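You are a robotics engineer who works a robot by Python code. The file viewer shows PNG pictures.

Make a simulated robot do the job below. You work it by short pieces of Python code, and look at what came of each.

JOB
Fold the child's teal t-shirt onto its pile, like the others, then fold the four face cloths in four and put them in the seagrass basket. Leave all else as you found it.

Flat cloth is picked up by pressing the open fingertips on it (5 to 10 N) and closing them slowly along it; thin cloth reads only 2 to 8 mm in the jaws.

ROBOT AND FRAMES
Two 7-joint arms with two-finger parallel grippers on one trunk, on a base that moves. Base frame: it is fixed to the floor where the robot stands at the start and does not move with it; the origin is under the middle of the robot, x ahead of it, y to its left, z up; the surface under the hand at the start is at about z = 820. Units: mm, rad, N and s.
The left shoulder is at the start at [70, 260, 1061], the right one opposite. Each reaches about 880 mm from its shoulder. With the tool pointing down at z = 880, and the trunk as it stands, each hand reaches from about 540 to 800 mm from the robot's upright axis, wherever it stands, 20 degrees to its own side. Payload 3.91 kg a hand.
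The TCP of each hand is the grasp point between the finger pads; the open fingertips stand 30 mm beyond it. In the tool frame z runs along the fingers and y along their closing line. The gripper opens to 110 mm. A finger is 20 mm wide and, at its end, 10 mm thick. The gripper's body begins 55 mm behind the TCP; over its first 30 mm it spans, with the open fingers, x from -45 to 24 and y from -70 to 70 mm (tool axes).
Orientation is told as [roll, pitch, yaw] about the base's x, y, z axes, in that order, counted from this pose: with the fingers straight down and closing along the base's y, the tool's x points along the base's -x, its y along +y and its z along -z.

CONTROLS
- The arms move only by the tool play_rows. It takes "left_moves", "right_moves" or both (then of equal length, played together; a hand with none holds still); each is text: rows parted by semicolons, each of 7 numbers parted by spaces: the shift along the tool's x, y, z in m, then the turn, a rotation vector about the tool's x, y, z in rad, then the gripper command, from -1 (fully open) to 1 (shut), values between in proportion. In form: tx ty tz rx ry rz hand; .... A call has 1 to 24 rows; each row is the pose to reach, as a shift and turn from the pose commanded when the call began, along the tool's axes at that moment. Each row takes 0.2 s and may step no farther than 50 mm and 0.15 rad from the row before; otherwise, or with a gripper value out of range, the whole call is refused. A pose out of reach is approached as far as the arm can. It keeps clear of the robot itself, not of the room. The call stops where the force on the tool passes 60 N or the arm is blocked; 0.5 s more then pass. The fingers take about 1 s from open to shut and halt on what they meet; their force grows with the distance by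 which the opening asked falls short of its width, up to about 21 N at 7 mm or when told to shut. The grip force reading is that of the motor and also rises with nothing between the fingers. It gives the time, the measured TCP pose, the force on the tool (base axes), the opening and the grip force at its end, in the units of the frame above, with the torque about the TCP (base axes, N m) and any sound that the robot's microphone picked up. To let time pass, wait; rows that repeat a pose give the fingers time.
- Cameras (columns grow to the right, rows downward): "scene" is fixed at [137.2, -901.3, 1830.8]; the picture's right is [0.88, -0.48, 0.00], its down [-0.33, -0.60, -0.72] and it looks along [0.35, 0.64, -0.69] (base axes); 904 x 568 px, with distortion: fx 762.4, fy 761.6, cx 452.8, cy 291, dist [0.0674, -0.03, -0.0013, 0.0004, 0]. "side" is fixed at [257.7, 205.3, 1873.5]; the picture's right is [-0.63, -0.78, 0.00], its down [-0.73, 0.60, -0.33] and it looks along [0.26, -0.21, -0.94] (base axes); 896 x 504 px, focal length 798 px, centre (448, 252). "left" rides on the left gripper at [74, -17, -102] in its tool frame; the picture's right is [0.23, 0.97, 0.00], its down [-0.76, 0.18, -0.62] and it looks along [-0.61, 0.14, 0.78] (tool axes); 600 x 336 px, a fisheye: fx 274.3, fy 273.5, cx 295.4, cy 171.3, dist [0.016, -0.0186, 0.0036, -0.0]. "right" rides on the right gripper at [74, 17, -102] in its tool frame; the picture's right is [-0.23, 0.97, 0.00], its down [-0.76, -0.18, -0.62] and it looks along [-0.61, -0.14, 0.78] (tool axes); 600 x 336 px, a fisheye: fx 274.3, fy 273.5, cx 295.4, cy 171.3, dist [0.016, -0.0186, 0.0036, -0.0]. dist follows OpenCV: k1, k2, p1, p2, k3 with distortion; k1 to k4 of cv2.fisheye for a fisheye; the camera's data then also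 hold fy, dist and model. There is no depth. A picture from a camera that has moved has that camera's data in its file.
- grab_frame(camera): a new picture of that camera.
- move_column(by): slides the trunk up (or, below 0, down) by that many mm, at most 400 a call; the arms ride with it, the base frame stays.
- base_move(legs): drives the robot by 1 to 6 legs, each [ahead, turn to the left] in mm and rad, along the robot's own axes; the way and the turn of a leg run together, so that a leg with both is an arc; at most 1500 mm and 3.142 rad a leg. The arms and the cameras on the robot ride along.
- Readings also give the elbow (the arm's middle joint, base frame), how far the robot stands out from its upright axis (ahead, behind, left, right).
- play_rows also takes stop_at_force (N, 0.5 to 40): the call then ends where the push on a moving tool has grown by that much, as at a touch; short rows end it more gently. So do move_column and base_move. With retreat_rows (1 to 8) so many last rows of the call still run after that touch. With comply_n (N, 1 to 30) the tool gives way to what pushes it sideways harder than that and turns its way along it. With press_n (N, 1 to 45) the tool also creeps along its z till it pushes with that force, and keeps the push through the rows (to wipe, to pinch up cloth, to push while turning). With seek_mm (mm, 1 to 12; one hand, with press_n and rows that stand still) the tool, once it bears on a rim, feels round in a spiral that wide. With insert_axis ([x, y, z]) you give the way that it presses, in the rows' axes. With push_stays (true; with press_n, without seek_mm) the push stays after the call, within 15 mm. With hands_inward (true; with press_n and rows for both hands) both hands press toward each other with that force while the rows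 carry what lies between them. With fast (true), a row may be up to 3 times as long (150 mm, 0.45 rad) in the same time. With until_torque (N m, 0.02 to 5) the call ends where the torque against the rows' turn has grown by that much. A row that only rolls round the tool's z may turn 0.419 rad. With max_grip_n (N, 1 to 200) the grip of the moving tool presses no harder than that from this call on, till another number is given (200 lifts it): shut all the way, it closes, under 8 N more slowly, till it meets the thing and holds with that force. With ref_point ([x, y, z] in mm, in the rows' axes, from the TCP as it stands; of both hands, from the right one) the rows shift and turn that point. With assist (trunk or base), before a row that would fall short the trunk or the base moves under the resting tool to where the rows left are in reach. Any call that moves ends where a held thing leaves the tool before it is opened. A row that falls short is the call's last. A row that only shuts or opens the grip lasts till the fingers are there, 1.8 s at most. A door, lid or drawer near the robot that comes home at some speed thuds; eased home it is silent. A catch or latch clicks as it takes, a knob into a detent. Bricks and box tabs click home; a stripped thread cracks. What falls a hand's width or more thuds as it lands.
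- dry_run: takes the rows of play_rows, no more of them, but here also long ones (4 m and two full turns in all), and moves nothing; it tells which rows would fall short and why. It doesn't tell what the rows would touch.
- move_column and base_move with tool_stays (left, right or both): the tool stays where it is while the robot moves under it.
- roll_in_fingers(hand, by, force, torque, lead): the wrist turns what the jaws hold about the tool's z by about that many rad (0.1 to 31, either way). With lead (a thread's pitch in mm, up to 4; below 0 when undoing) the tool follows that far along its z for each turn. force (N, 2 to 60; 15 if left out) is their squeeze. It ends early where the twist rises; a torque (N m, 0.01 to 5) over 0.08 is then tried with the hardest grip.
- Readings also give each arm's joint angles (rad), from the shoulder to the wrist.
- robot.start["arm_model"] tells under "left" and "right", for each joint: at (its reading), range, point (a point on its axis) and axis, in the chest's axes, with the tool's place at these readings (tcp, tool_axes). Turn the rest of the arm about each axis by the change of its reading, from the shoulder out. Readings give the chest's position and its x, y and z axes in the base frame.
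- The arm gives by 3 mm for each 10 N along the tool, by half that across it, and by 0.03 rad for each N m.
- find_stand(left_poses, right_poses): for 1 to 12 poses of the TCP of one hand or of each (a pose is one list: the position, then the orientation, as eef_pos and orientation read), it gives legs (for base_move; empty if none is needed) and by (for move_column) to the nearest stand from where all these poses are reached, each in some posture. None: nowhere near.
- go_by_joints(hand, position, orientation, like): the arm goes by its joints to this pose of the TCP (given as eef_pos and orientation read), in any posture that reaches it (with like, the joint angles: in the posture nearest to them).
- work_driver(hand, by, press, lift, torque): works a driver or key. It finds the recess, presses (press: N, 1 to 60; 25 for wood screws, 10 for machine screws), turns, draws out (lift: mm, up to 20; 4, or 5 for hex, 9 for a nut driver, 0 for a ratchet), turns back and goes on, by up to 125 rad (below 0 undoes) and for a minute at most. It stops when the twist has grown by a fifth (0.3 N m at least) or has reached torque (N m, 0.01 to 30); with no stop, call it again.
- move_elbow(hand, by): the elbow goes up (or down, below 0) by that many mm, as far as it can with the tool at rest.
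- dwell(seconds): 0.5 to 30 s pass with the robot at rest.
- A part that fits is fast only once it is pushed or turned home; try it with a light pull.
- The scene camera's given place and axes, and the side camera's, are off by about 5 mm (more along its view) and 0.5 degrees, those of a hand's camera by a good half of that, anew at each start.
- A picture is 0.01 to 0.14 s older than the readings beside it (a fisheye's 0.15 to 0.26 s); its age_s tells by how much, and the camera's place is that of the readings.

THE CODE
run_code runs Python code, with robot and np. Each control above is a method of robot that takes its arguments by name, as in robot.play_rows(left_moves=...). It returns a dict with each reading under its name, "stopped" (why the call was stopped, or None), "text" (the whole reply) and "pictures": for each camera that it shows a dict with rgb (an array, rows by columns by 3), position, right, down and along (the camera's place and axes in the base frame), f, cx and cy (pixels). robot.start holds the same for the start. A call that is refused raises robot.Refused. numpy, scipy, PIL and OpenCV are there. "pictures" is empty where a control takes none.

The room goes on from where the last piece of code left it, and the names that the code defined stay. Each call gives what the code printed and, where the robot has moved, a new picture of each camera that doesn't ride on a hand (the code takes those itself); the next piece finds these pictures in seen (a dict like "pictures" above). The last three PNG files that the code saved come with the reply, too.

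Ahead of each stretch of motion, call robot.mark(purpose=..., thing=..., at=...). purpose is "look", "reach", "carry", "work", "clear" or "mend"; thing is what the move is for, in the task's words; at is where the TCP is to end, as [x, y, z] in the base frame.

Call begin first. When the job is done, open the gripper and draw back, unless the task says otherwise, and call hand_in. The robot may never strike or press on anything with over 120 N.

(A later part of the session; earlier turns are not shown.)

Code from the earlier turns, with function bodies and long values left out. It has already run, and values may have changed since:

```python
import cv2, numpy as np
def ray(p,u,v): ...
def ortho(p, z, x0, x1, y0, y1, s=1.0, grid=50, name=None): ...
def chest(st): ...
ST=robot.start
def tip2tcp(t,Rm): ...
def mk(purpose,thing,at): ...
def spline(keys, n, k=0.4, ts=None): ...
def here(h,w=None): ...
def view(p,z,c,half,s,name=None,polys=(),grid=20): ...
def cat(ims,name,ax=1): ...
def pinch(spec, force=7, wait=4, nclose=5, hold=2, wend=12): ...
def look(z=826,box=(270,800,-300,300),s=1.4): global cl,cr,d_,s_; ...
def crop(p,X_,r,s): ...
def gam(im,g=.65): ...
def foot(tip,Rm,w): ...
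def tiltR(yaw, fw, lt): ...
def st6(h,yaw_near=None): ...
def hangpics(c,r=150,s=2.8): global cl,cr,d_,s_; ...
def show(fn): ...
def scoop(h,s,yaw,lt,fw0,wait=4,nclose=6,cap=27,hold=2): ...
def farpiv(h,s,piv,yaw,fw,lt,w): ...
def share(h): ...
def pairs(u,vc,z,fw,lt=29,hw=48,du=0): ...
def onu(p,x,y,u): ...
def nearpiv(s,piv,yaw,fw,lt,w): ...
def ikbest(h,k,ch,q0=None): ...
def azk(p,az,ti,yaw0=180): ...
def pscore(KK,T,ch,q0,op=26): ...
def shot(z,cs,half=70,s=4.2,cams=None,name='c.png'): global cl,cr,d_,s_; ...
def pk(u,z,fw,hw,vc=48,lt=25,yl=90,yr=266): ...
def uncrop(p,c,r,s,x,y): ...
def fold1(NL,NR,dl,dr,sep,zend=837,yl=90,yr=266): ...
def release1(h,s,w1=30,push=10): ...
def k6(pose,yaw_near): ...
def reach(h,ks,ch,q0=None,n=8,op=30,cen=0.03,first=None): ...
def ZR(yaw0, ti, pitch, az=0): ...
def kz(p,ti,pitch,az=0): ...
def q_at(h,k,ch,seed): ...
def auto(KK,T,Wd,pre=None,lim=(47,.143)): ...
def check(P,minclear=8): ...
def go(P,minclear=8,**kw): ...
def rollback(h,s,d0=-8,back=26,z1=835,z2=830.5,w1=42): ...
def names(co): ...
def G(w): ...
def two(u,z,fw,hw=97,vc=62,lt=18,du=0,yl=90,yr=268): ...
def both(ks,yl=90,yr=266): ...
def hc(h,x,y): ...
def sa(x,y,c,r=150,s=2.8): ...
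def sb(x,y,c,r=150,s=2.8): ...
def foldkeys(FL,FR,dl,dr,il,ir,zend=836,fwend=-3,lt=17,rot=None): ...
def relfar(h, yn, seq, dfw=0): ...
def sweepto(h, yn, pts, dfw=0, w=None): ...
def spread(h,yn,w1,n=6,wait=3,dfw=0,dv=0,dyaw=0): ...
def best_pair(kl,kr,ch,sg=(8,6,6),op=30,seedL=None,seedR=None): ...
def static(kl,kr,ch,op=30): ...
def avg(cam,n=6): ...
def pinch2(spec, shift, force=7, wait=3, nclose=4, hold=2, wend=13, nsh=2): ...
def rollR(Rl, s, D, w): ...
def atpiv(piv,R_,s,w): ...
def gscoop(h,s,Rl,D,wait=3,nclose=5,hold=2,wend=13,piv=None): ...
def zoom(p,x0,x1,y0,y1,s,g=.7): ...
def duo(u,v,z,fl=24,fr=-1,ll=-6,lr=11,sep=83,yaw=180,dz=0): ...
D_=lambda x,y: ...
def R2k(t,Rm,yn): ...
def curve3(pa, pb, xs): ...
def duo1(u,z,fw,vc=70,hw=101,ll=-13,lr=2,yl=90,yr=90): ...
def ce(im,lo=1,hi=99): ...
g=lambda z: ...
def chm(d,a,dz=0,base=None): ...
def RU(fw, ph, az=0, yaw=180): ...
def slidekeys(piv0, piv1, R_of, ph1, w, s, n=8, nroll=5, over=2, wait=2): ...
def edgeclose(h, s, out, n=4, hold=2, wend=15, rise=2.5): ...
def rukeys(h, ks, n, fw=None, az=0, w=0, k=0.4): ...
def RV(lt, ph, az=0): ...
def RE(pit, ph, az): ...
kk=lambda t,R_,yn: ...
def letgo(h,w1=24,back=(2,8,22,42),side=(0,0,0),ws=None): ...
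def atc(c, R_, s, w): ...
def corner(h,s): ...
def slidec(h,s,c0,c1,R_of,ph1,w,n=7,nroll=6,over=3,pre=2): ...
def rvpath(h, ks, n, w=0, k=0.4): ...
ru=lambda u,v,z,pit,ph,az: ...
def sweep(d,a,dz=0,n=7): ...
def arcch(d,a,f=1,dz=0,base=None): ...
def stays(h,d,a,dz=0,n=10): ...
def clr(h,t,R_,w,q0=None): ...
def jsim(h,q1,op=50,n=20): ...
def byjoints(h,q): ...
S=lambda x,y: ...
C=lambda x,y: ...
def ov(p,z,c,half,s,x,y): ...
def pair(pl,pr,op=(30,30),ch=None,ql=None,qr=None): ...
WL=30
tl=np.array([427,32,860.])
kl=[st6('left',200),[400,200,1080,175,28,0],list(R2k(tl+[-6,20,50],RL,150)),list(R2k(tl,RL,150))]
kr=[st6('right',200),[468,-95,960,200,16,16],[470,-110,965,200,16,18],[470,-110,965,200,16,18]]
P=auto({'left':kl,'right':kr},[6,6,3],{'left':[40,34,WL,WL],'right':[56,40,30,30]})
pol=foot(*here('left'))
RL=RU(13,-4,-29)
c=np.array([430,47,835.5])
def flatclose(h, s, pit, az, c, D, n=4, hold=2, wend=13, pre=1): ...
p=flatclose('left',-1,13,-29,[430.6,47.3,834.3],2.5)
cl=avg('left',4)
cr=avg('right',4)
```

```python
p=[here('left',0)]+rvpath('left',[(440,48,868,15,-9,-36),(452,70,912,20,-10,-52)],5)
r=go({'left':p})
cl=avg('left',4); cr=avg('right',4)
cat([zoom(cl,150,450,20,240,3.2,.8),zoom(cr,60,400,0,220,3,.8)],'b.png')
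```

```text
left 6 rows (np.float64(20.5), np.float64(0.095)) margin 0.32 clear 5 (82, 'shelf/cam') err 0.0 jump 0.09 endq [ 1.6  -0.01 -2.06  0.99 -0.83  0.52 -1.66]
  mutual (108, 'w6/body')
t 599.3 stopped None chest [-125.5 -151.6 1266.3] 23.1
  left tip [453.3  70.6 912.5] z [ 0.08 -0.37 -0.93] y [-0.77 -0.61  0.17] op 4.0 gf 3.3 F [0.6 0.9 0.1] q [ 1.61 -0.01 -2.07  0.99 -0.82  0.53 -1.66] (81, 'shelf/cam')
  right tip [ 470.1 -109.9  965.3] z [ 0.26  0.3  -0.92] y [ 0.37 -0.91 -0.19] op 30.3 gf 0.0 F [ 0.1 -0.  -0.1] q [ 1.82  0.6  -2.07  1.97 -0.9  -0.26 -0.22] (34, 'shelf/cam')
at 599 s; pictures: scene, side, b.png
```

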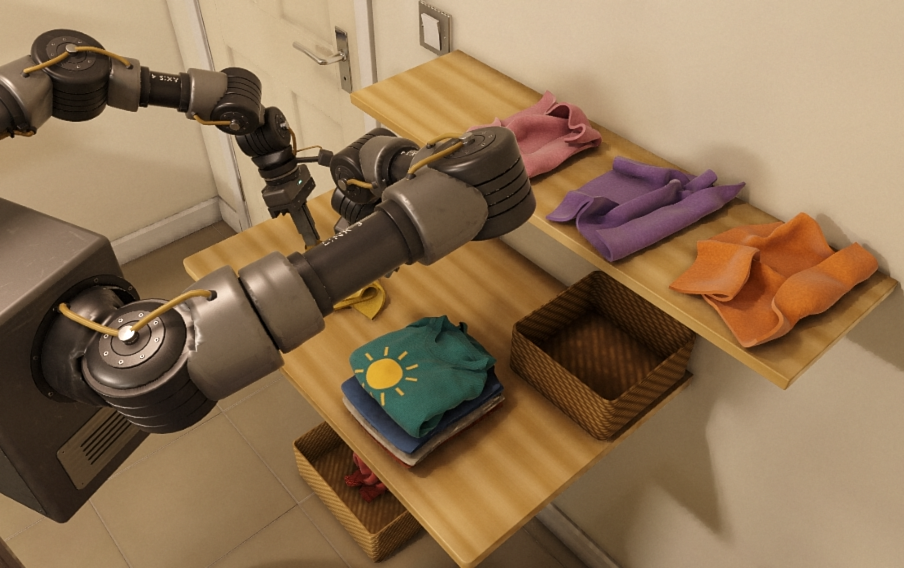

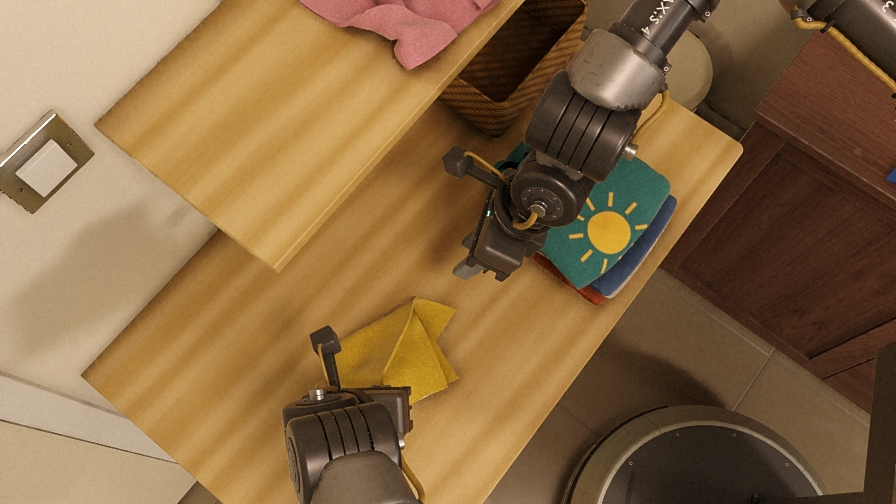

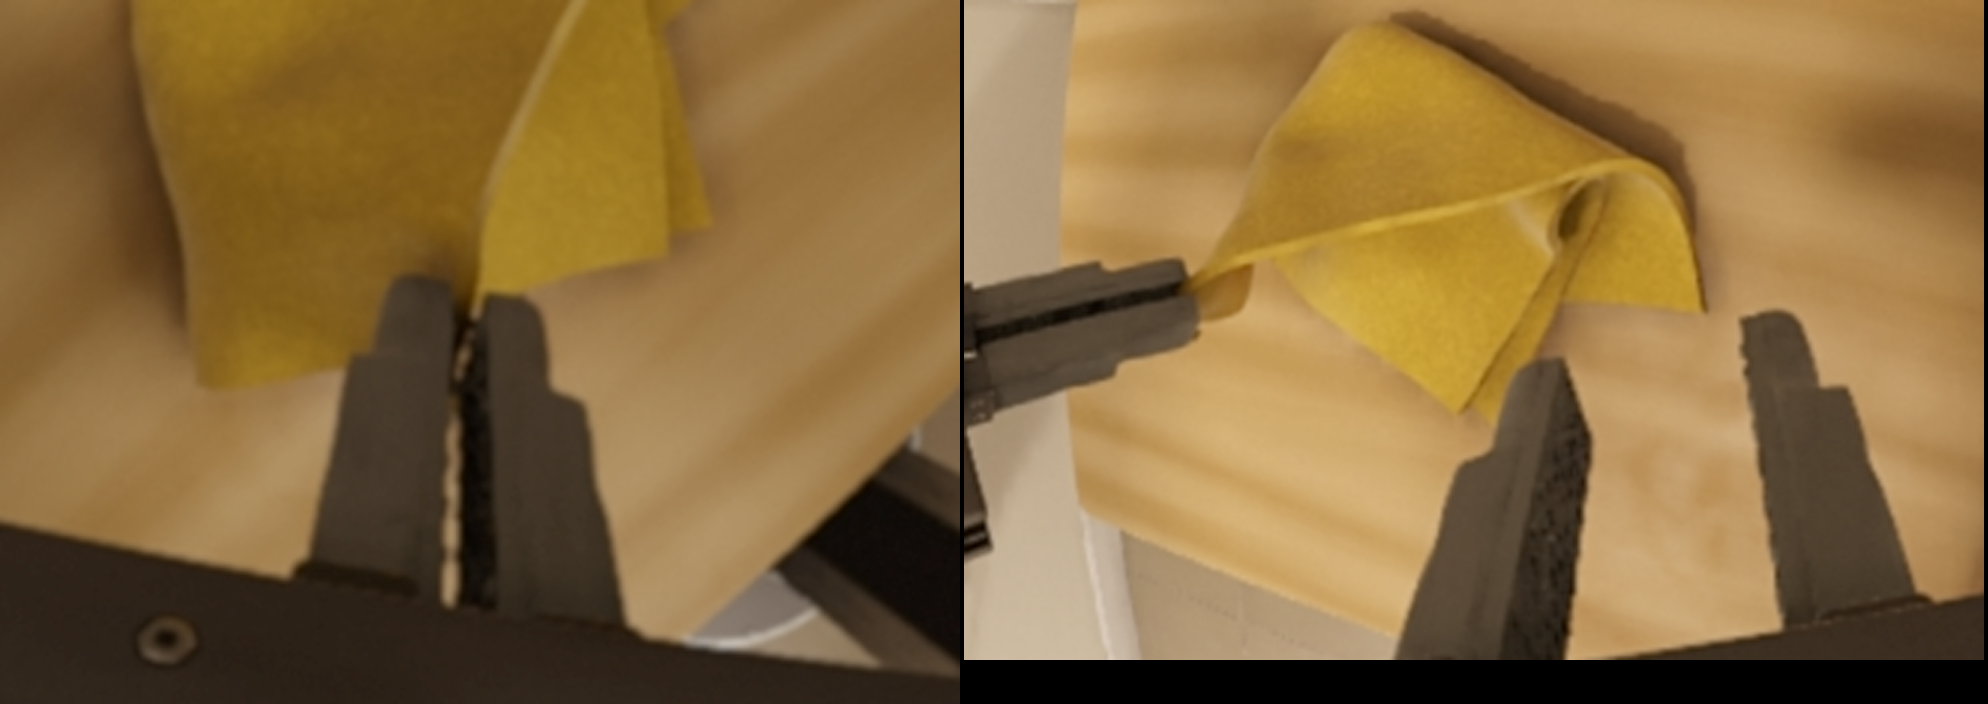

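```python
RR=RU(9,0,18); WR=25
tr=np.array([475.5,-60,836.])
kr=[st6('right',200),list(R2k(tr+[-3,-12,55],RU(11,5,18),200)),list(R2k(tr,RR,200))]
P=auto({'right':kr},[3,3],[30,WR,WR])
mk('mend','yellow face cloth',tip2tcp(tr,RR))
r=go(P)
cr=avg('right',6); cl=avg('left',3)
pol=foot(*here('right'))
cat([gam(view(cr,825,(480,-55),55,7,polys=pol),.8),zoom(cr,180,420,20,220,3.8,.8)],'a.png')
```

```text
right 6 rows (np.float64(31.7), np.float64(0.086)) margin 0.42 clear 5 (49, 'pile/body') err 0.0 jump 0.12 endq [ 1.58  0.23 -2.15  1.44 -0.96 -0.07 -0.25]
  mutual (59, 'finger/body')
t 601.1 stopped None chest [-125.6 -151.3 1268. ] 23.1
  left tip [452.8  71.1 912. ] z [ 0.08 -0.37 -0.93] y [-0.78 -0.61  0.17] op 4.0 gf 2.8 F [1.  1.3 0.3] q [ 1.6  -0.02 -2.07  0.98 -0.82  0.53 -1.66] (81, 'shelf/cam')
  right tip [474.7 -60.3 835.4] z [ 0.15  0.04 -0.99] y [ 0.3  -0.95  0.  ] op 24.2 gf 0.0 F [-0.2 -0.2  0.1] q [ 1.58  0.22 -2.17  1.44 -0.95 -0.06 -0.23] (49, 'pile/body')
at 601 s; pictures: scene, side, a.png
```

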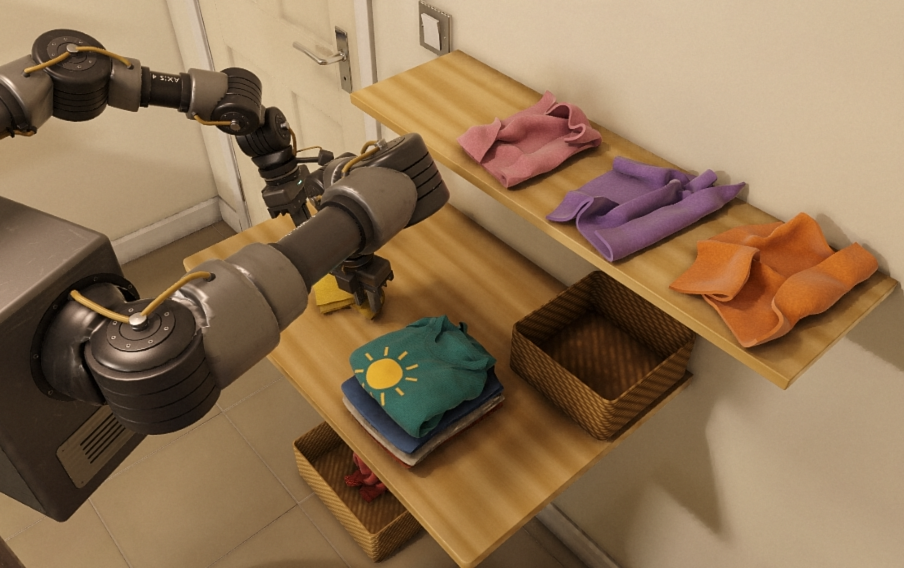

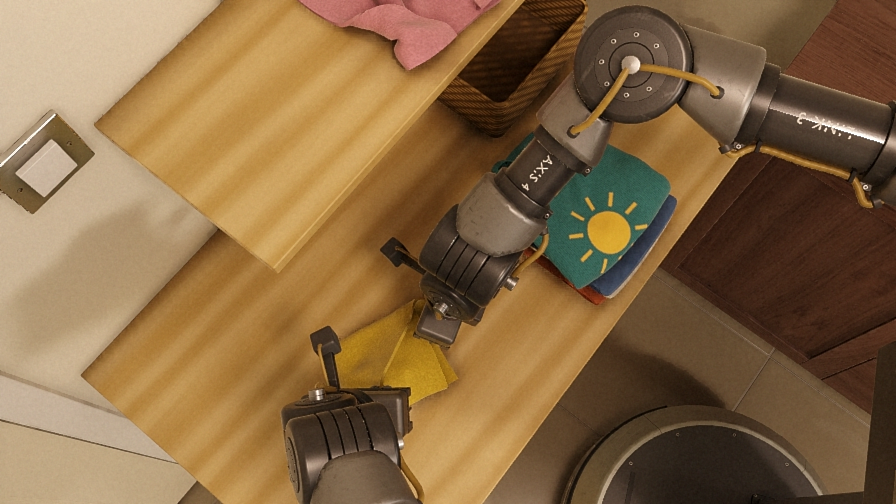

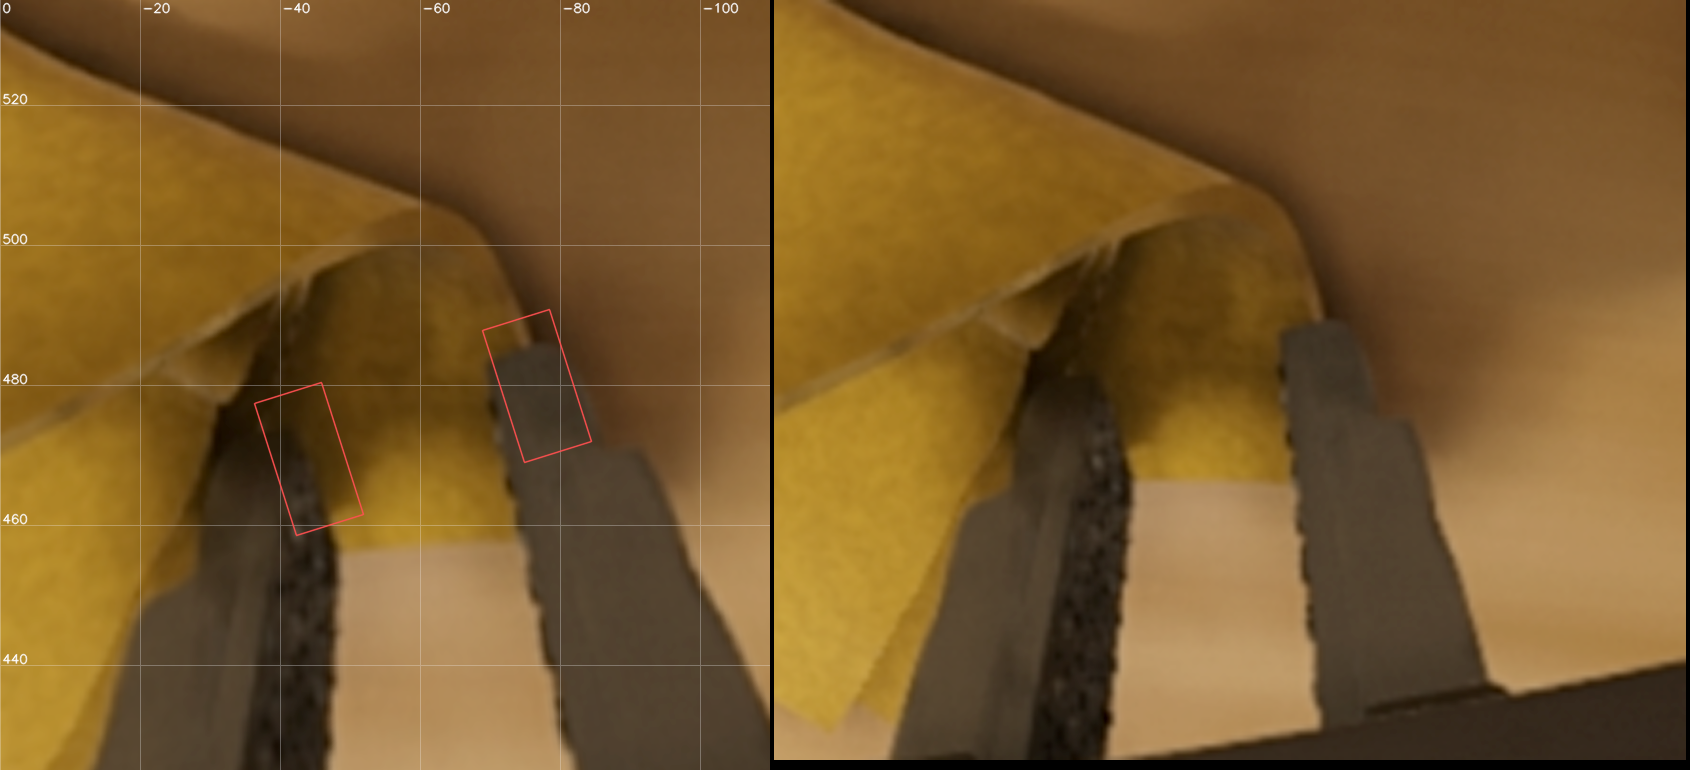

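```python
r=pinch({'right':0},force=7,wait=4,nclose=4,hold=2,wend=13)
cr=avg('right',4)
cat([zoom(cr,180,420,20,220,3.8,.8)],'a.png')
```

```text
t 603.9 stopped None chest [-126.6 -151.4 1268. ] 23.1
  left tip [452.   71.  912.5] z [ 0.08 -0.37 -0.93] y [-0.78 -0.6   0.17] op 4.0 gf 2.8 F [0.5 1.3 0.2] q [ 1.6  -0.02 -2.07  0.98 -0.82  0.53 -1.66] (82, 'shelf/cam')
  right tip [476.9 -58.6 825.5] z [ 0.15  0.05 -0.99] y [ 0.31 -0.95 -0.  ] op 7.5 gf 19.4 F [0.  1.5 5.2] q [ 1.56  0.22 -2.17  1.41 -0.93 -0.07 -0.26] (49, 'pile/body')
at 604 s; pictures: scene, side, a.png
```

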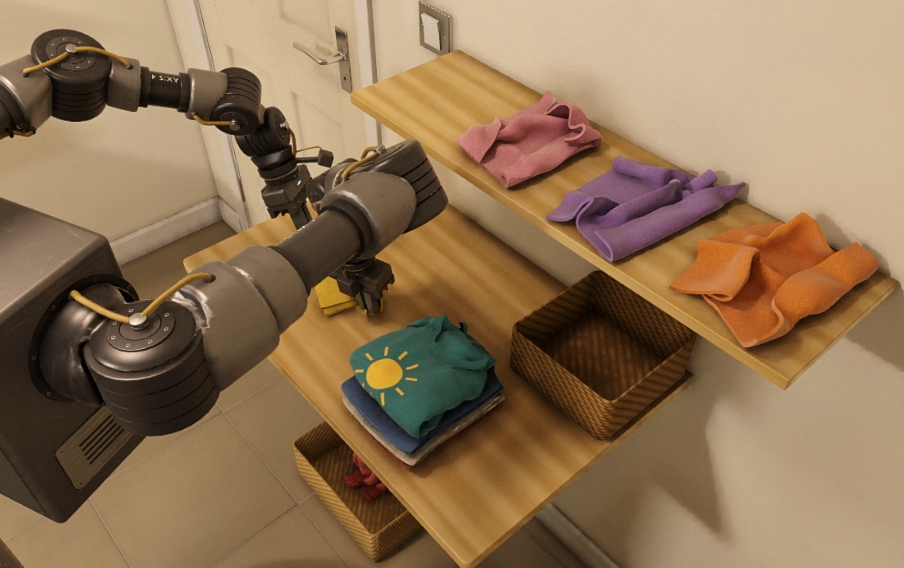

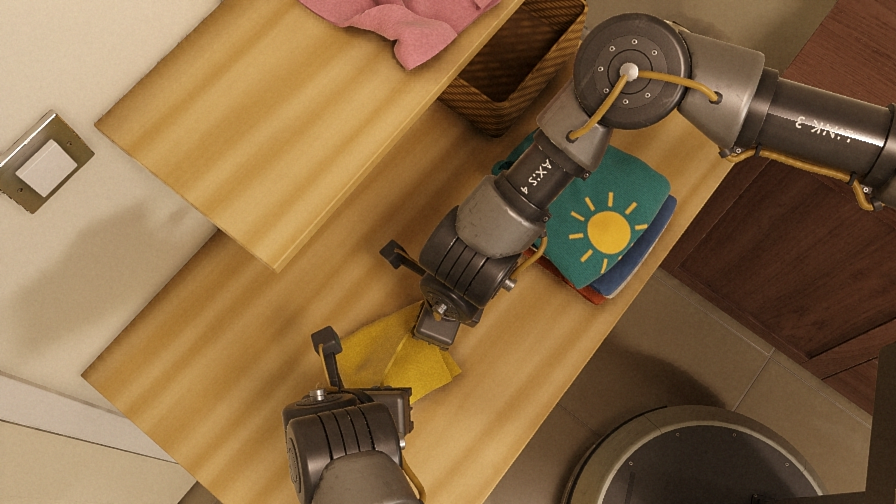

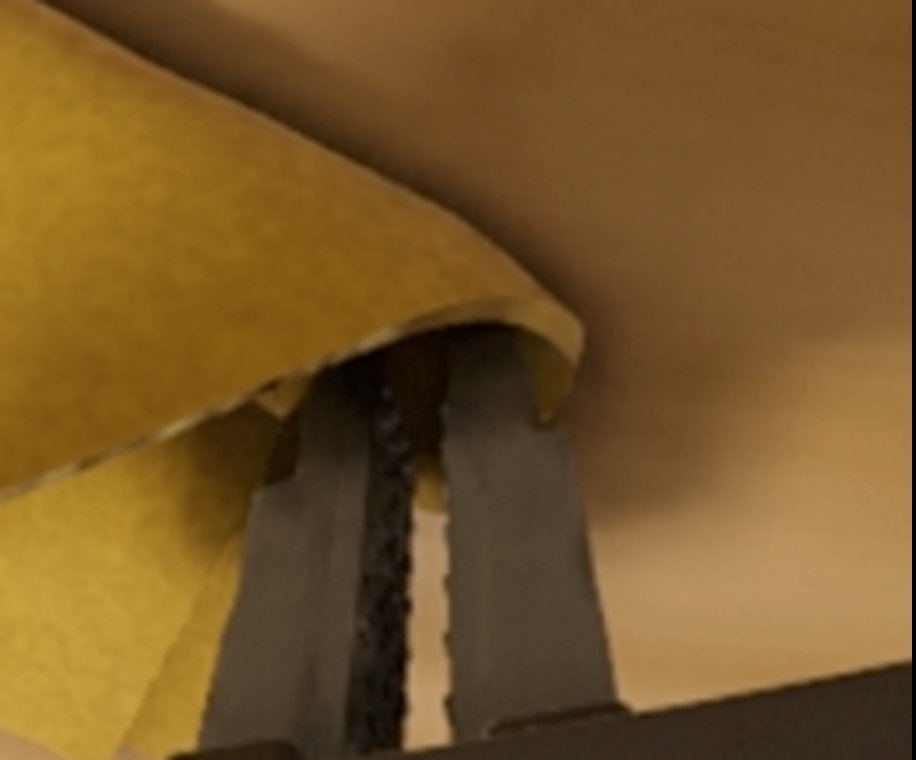

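```python
def hk(u,z,fw,vc,hw=98,pl=13,pr=9,dz=24,du=0):
    # both hands on the top edge; roll fw toward the wall; dz: the right hand that much lower along the cloth
    Rl=RU(pl,fw,-90); Rr=RU(pr,-fw,90); o=np.array([np.sin(np.radians(fw)),0,-np.cos(np.radians(fw))])*dz
    return list(R2k(np.array([u,vc+hw,z],float),Rl,90)),list(R2k(np.array([u+du,vc-hw,z],float)+o,Rr,270))
print(np.round(hk(350,1085,10,90)))
for vc in (75,110):
  for u0 in (350,380):
    ks=[hk(u0,1087,12,vc),hk(u0+35,1064,10,vc),hk(u0+82,1008,6,vc),hk(u0+130,944,4,vc),hk(u0+90,915,16,vc),hk(u0+30,845,32,vc)]
    mid=([430,130,1000,110,10,-16],[440,-45,950,235,14,12])
    print(vc,u0,'L',[(x[0],x[2][0]) for x in reach('left',[mid[0]]+[k[0] for k in ks],chest(ST))[0]])
    print('      R',[(x[0],x[2][0]) for x in reach('right',[mid[1]]+[k[1] for k in ks],chest(ST))[0]])
```

```text
[[ 350.  188. 1085.   89.   10.  -13.]
 [ 354.   -8. 1061.  271.   10.    9.]]
75 350 L [(0.41, 90), (0.47, 200), (0.45, 168), (0.38, 113), (0.21, 85), (0.23, 144), (0.44, 59)]
      R [(0.4, 81), (0.44, 152), (0.44, 115), (0.42, 84), (0.38, 45), (0.38, 106), (0.3, 41)]
75 380 L [(0.41, 90), (0.45, 176), (0.43, 144), (0.32, 87), (0.01, 71), (0.01, 132), (0.38, 59)]
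      R [(0.4, 81), (0.44, 122), (0.45, 85), (0.41, 62), (0.36, 18), (0.37, 79), (0.32, 41)]
110 350 L [(0.41, 90), (0.43, 221), (0.42, 184), (0.35, 131), (0.15, 107), (0.17, 144), (0.37, 59)]
      R [(0.4, 81), (0.44, 152), (0.44, 115), (0.42, 84), (0.37, 45), (0.37, 110), (0.31, 41)]
110 380 L [(0.41, 90), (0.42, 199), (0.4, 159), (0.29, 109), (0.01, 89), (0.01, 144), (0.36, 59)]
      R [(0.4, 81), (0.44, 122), (0.45, 85), (0.41, 62), (0.35, 18), (0.36, 83), (0.32, 41)]
at 604 s; pictures: none, as the robot has not moved
```

```python
VC=102
H=hk(345,1088,12,VC,hw=96)
KK={'left':[st6('left',120),[448,88,950,122,7,-21],[410,140,1025,105,10,-17],H[0]],
    'right':[st6('right',200),[470,-56,880,210,10,7],[420,-34,985,243,12,10],H[1]]}
P=auto(KK,[3,5,5],[0]*4)
print([round(np.linalg.norm(a[0]-b[0])) for a,b in zip(P['left'],P['right'])])
mk('mend','yellow face cloth',tip2tcp(np.array(H[1][:3]),tiltR(*H[1][3:])))
r=go(P)
hangpics((350,100,960),150,2.8)
```

```text
[158, 160, 162, 164, 167, 171, 175, 179, 183, 186, 189, 191, 193]
  left 13 rows (np.float64(22.7), np.float64(0.068)) margin 0.41 clear 2 (63, 'shelf/cam') err 0.0 jump 0.07 endq [ 2.1   0.44 -2.12  1.74 -0.86  0.39 -2.19]
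  right 13 rows (np.float64(25.2), np.float64(0.125)) margin 0.4 clear 0 (48, 'pile/body') err 0.0 jump 0.06 endq [ 2.11  0.11 -2.01  1.96 -1.03  0.1  -0.92]
  mutual (42, 'cam/cam')
t 607.7 stopped None chest [-125.6 -151.2 1266.4] 23.1
  left tip [ 344.1  197.8 1087.5] z [ 0.2  -0.23 -0.95] y [-0.98 -0.   -0.21] op 3.9 gf 2.8 F [0.7 0.3 0. ] q [ 2.12  0.43 -2.16  1.74 -0.81  0.41 -2.17] (219, 'shelf/body')
  right tip [ 350.1    7.3 1062.3] z [ 0.2   0.15 -0.97] y [ 0.98 -0.    0.21] op 7.5 gf 19.2 F [ 0.1  0.5 -0.1] q [ 2.11  0.1  -2.01  1.96 -1.03  0.1  -0.92] (157, 'shelf/body')
at 610 s; pictures: scene, side, a.png, b.png
```

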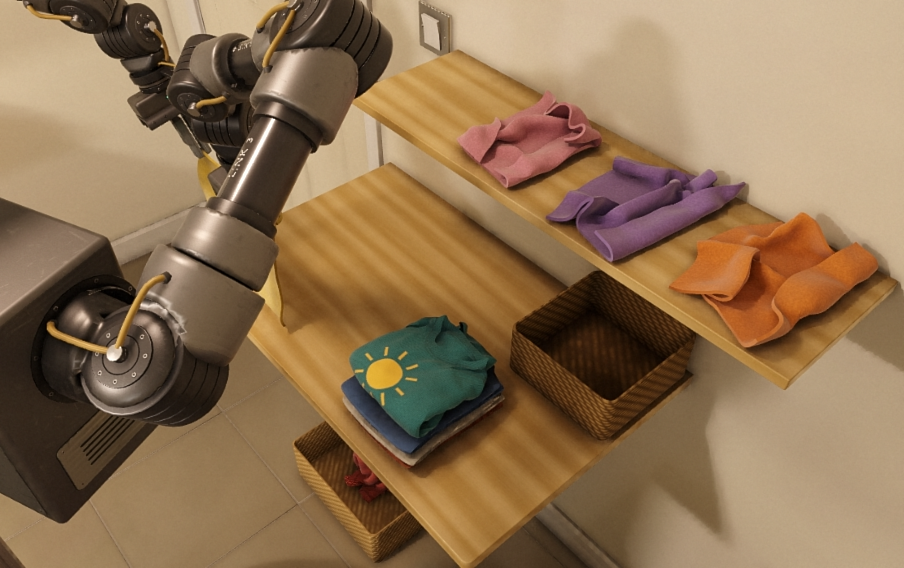

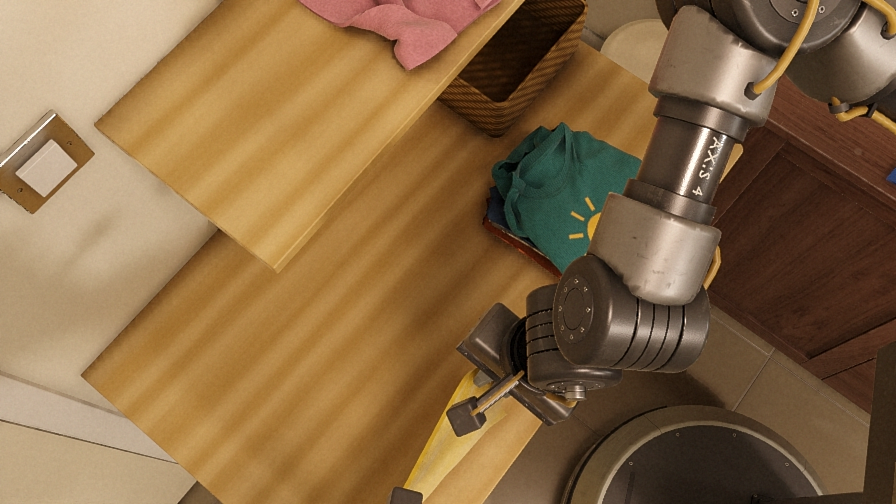

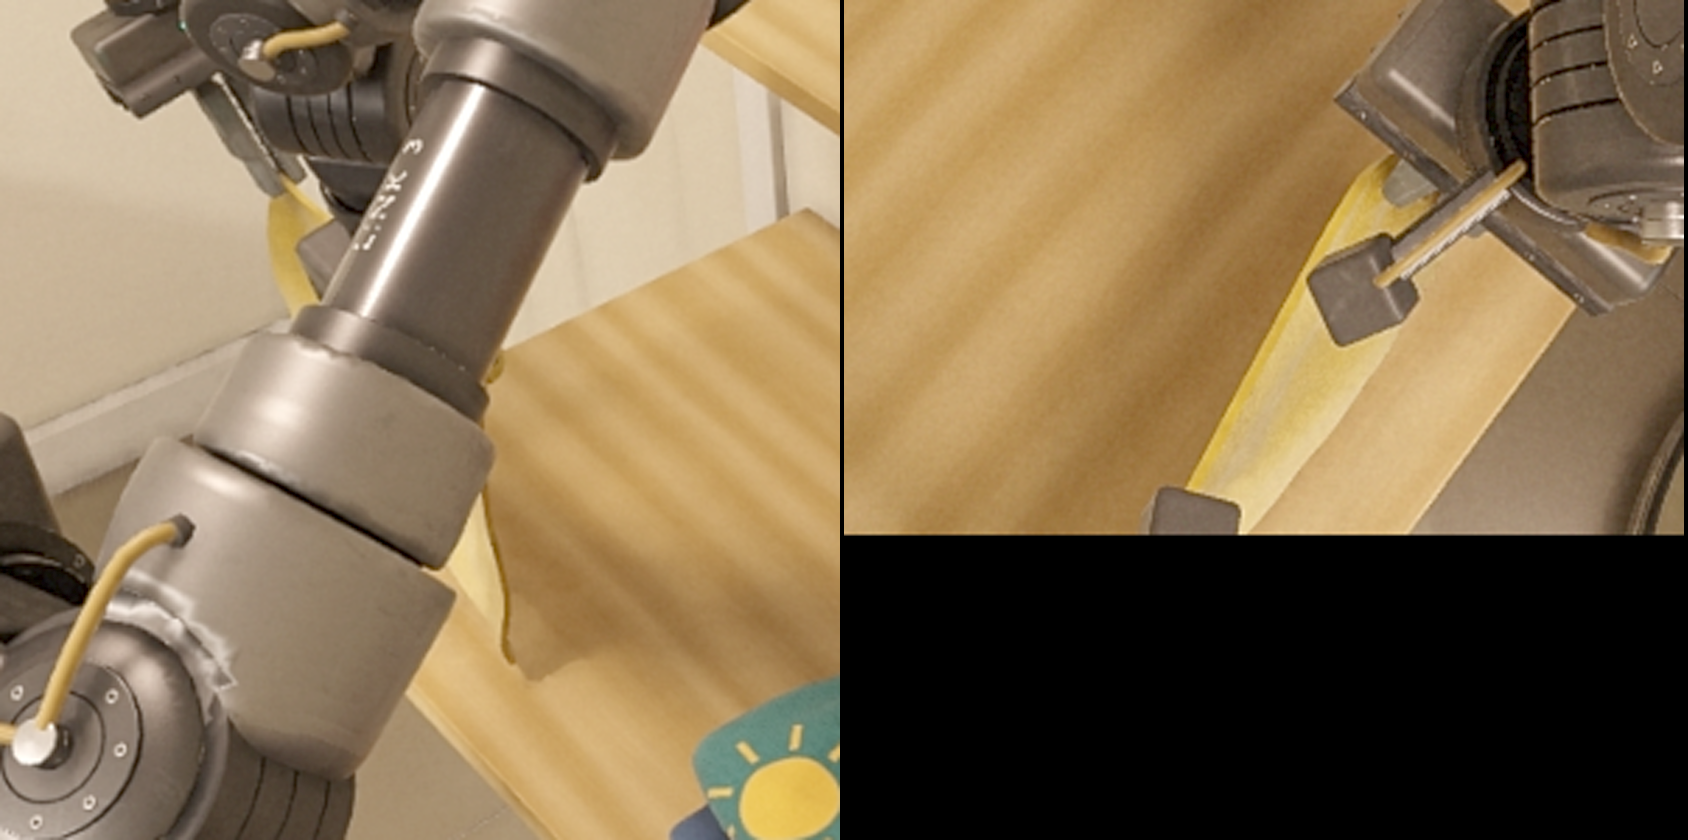

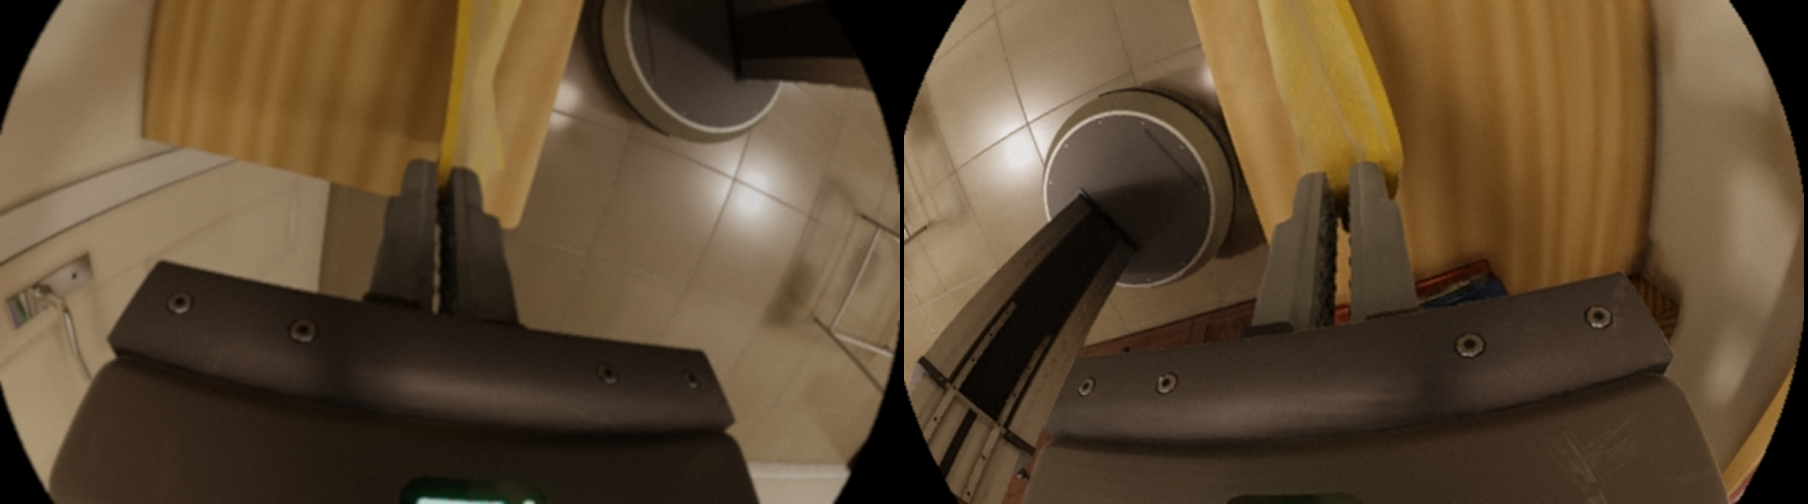

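```python
o,d=ray(*sa(511,661,(350,100,960)))
for u in (340,350,360): print((o+d*(u-o[0])/d[0]).round())
o,d=ray(*sa(282,178,(350,100,960))); print((o+d*(344-o[0])/d[0]).round())
cl=avg('left',6); cr=avg('right',6); s_=avg('scene',6)
cat([zoom(cl,250,400,0,180,4.5,.7),zoom(cr,210,360,0,180,4.5,.8),zoom(s_,180,240,130,210,9,.7)],'b.png')
```

```text
[340.  23. 811.]
[350.  46. 786.]
[360.  69. 760.]
[ 344.  204. 1090.]
at 613 s; pictures: b.png
```

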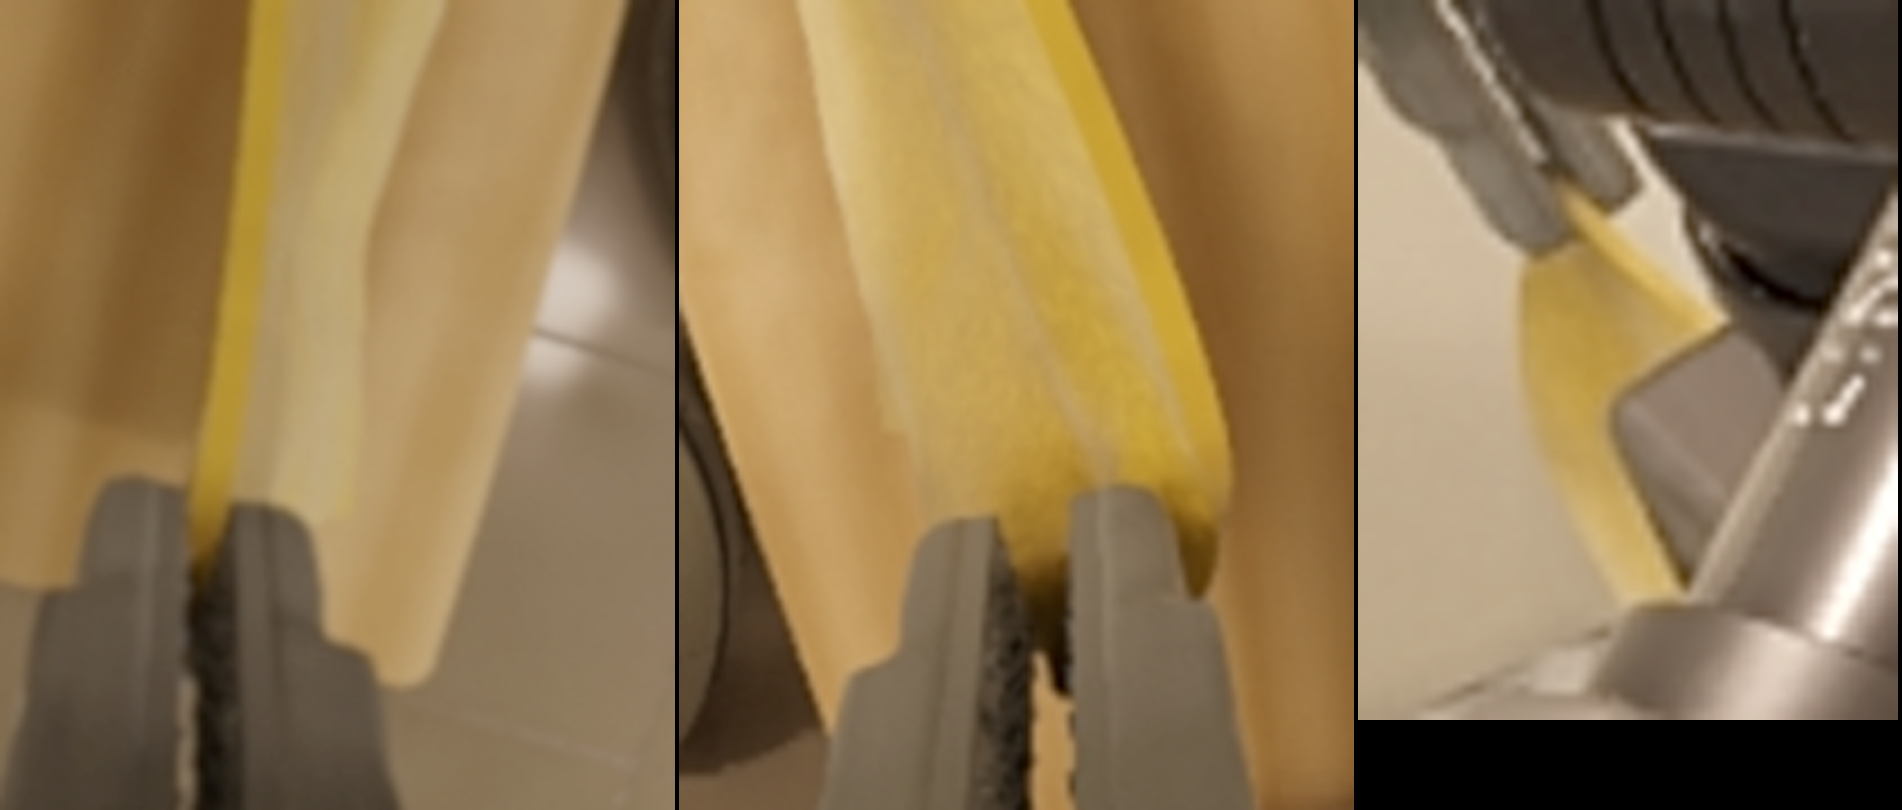

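```python
mk('work','yellow face cloth',[360,0,870])
ks=[hk(380,1059,12,VC,98),hk(427,1004,10,VC,99),hk(473,940,8,VC,99)]
KK={'left':[st6('left',90)]+[k[0] for k in ks],'right':[st6('right',270)]+[k[1] for k in ks]}
P=auto(KK,[3,3,3],[0]*4)
r=go(P)
look(824,(270,560,-80,300),2.2)
cat([ortho(cl,824,270,560,-80,300,2.2),ortho(cr,824,270,560,-80,300,2.2)],'c.png')
```

```text
left 9 rows (np.float64(27.2), np.float64(0.014)) margin 0.26 clear 8 (115, 'shelf/cam') err 0.0 jump 0.16 endq [ 1.71  0.05 -2.31  0.9  -0.75  0.65 -2.44]
  right 9 rows (np.float64(27.1), np.float64(0.014)) margin 0.35 clear 8 (64, 'shelf/w5') err 0.0 jump 0.09 endq [ 1.77  0.15 -2.21  1.46 -0.85  0.09 -1.4 ]
  mutual (43, 'cam/cam')
t 615.1 stopped None chest [-125.  -151.4 1267.4] 23.1
  left tip [473.7 201.1 940.1] z [ 0.14 -0.23 -0.96] y [-0.99  0.   -0.14] op 3.9 gf 2.7 F [ 0.5 -0.8  0.1] q [ 1.71  0.05 -2.3   0.89 -0.76  0.65 -2.46] (115, 'shelf/cam')
  right tip [477.2   2.3 915.4] z [ 0.14  0.16 -0.98] y [0.99 0.   0.14] op 7.5 gf 18.8 F [-0.4  1.5  0.1] q [ 1.77  0.14 -2.23  1.46 -0.83  0.1  -1.4 ] (63, 'shelf/w5')
at 615 s; pictures: scene, side, a.png, b.png, c.png
```

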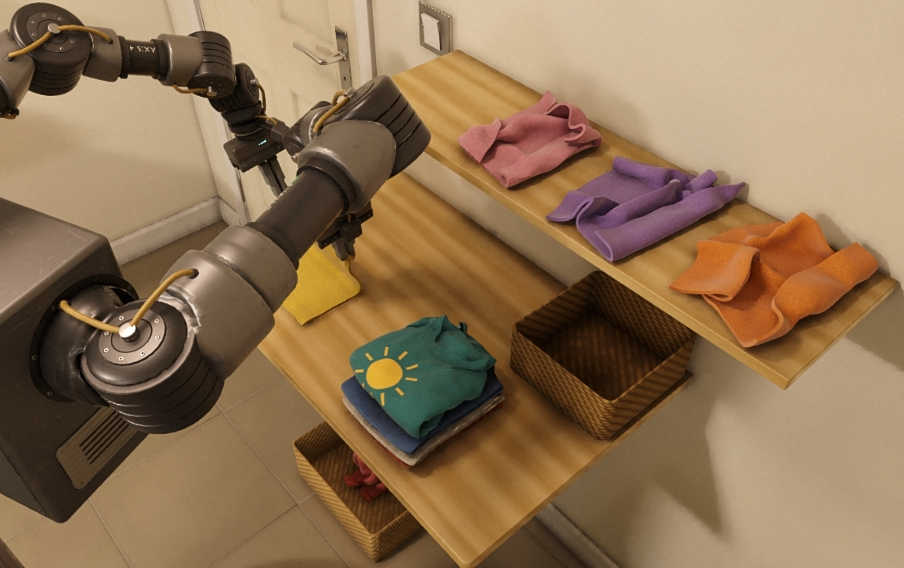

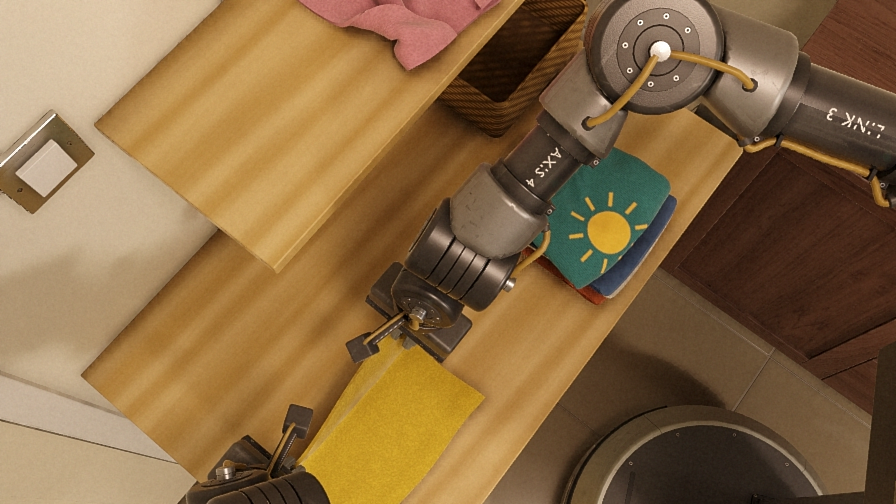

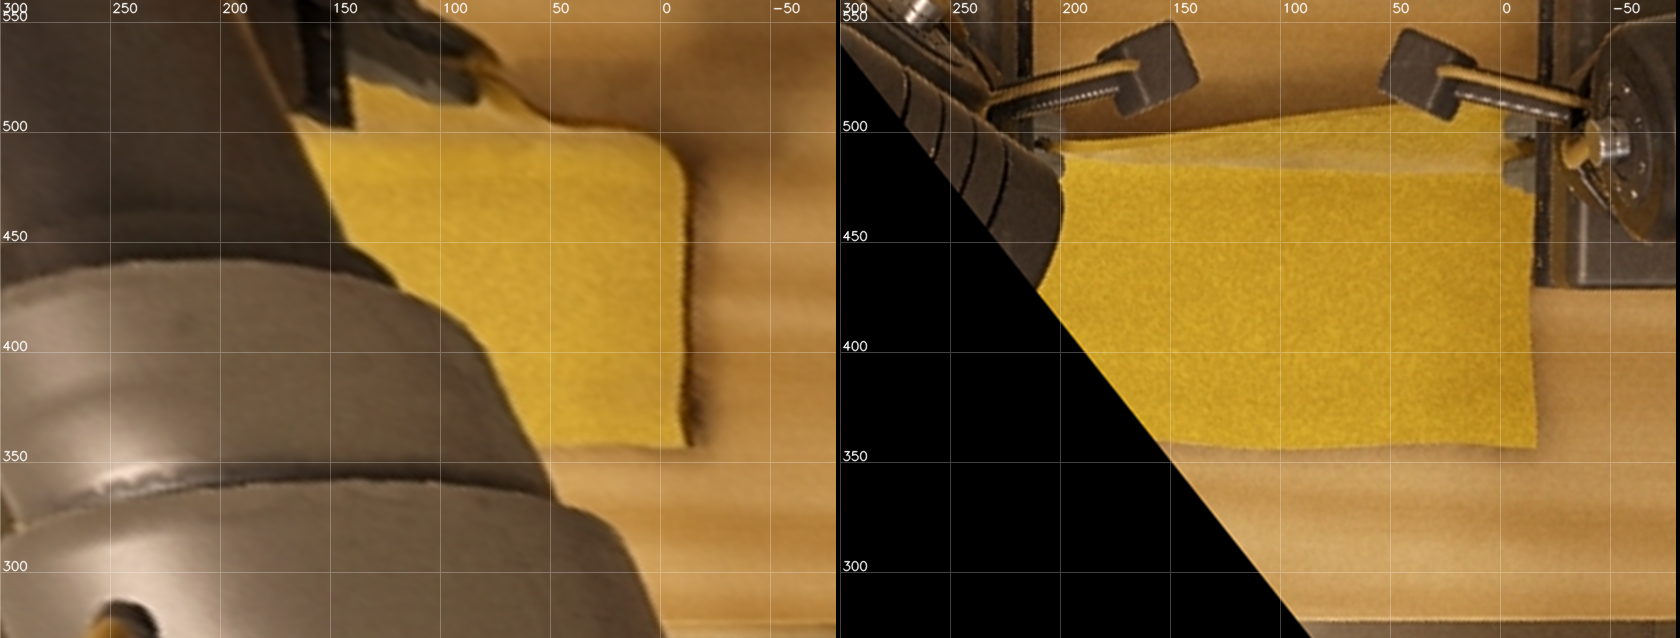

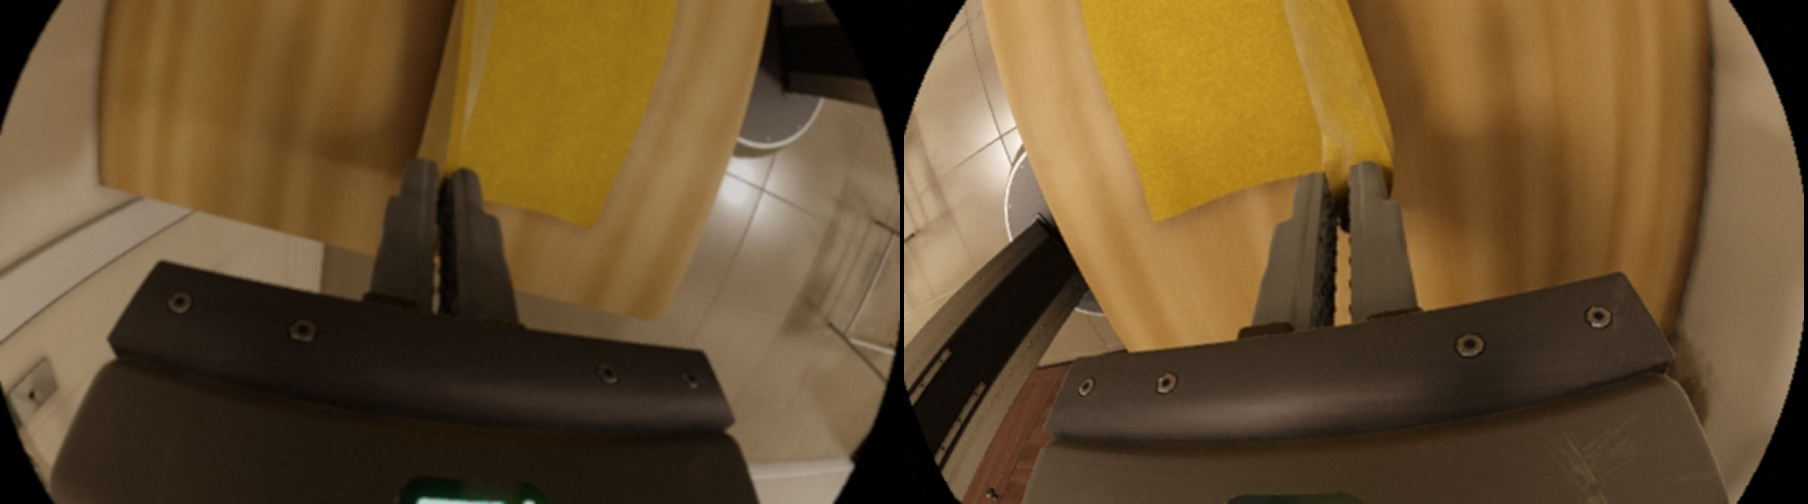

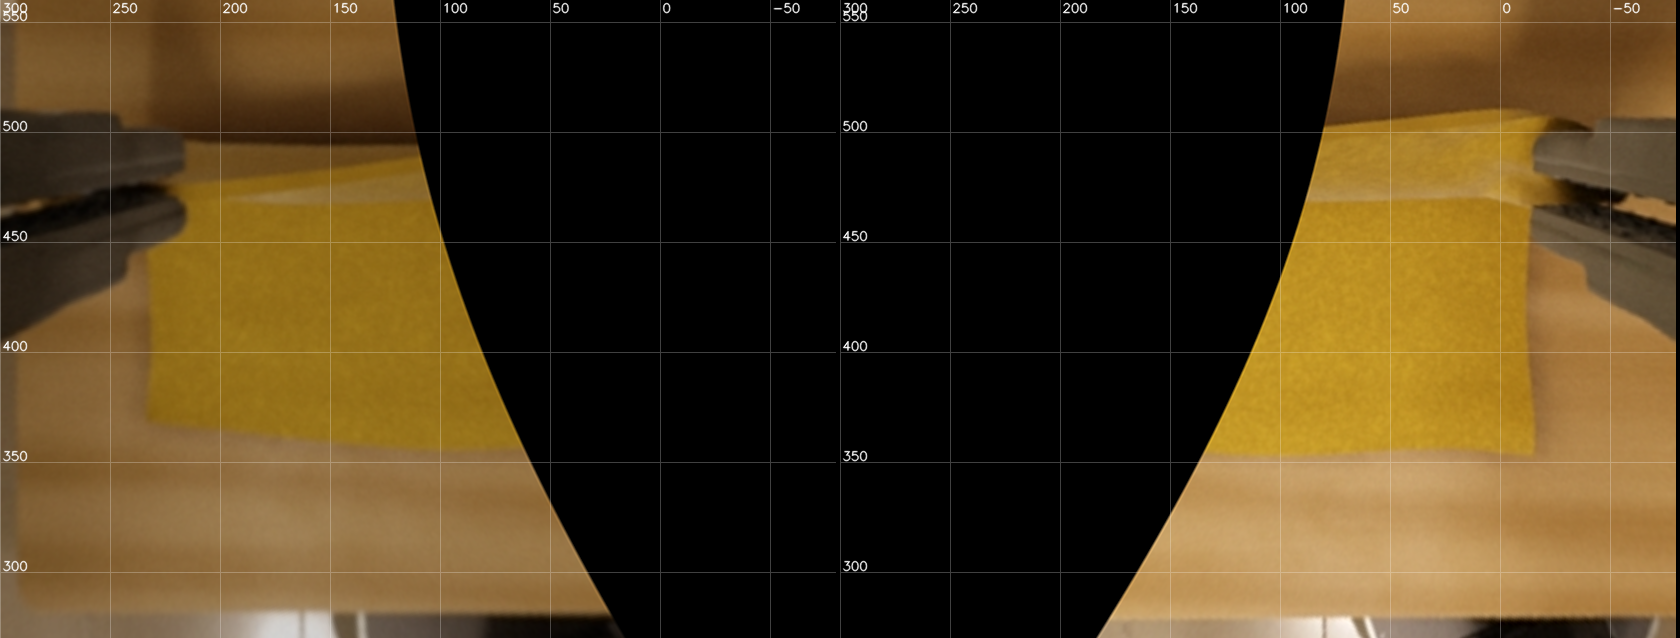

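```python
def lr(l,r_,fw,pl=13,pr=9): return list(R2k(np.array(l,float),RU(pl,fw,-90),90)),list(R2k(np.array(r_,float),RU(pr,-fw,90),270))
ks=[lr((436,202,922),(447,4,902),14),lr((396,203,884),(412,4,872),24),lr((370,204,839),(383,4,840),31)]
KK={'left':[st6('left',90)]+[k[0] for k in ks],'right':[st6('right',270)]+[k[1] for k in ks]}
P=auto(KK,[3,3,3],[0]*4)
r=go(P)
look(828,(270,560,-80,300),2.2)
cat([ortho(cl,828,270,560,-80,300,2.2),ortho(cr,828,270,560,-80,300,2.2)],'c.png')
```

```text
left 9 rows (np.float64(21.1), np.float64(0.064)) margin 0.32 clear 8 (55, 'counter/body') err 0.0 jump 0.13 endq [ 1.51  0.52 -2.19  1.67 -0.36 -0.27 -2.58]
  right 9 rows (np.float64(18.0), np.float64(0.064)) margin 0.28 clear 8 (58, 'counter/body') err 0.0 jump 0.11 endq [ 1.59 -0.1  -2.28  1.77 -1.09 -0.63 -0.88]
  mutual (46, 'cam/cam')
t 618.3 stopped None chest [-125.6 -151.4 1266.1] 23.1
  left tip [371.1 205.  839.1] z [ 0.5  -0.22 -0.84] y [-0.86 -0.   -0.51] op 3.9 gf 2.8 F [ 0.5 -0.4  0.6] q [ 1.54  0.5  -2.23  1.67 -0.33 -0.26 -2.56] (56, 'counter/body')
  right tip [383.    4.8 839.9] z [ 0.51  0.16 -0.85] y [ 0.86 -0.    0.52] op 7.5 gf 19.4 F [-0.2  1.2  0.2] q [ 1.56 -0.07 -2.22  1.76 -1.15 -0.65 -0.9 ] (58, 'counter/body')
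at 618 s; pictures: scene, side, a.png, b.png, c.png
```

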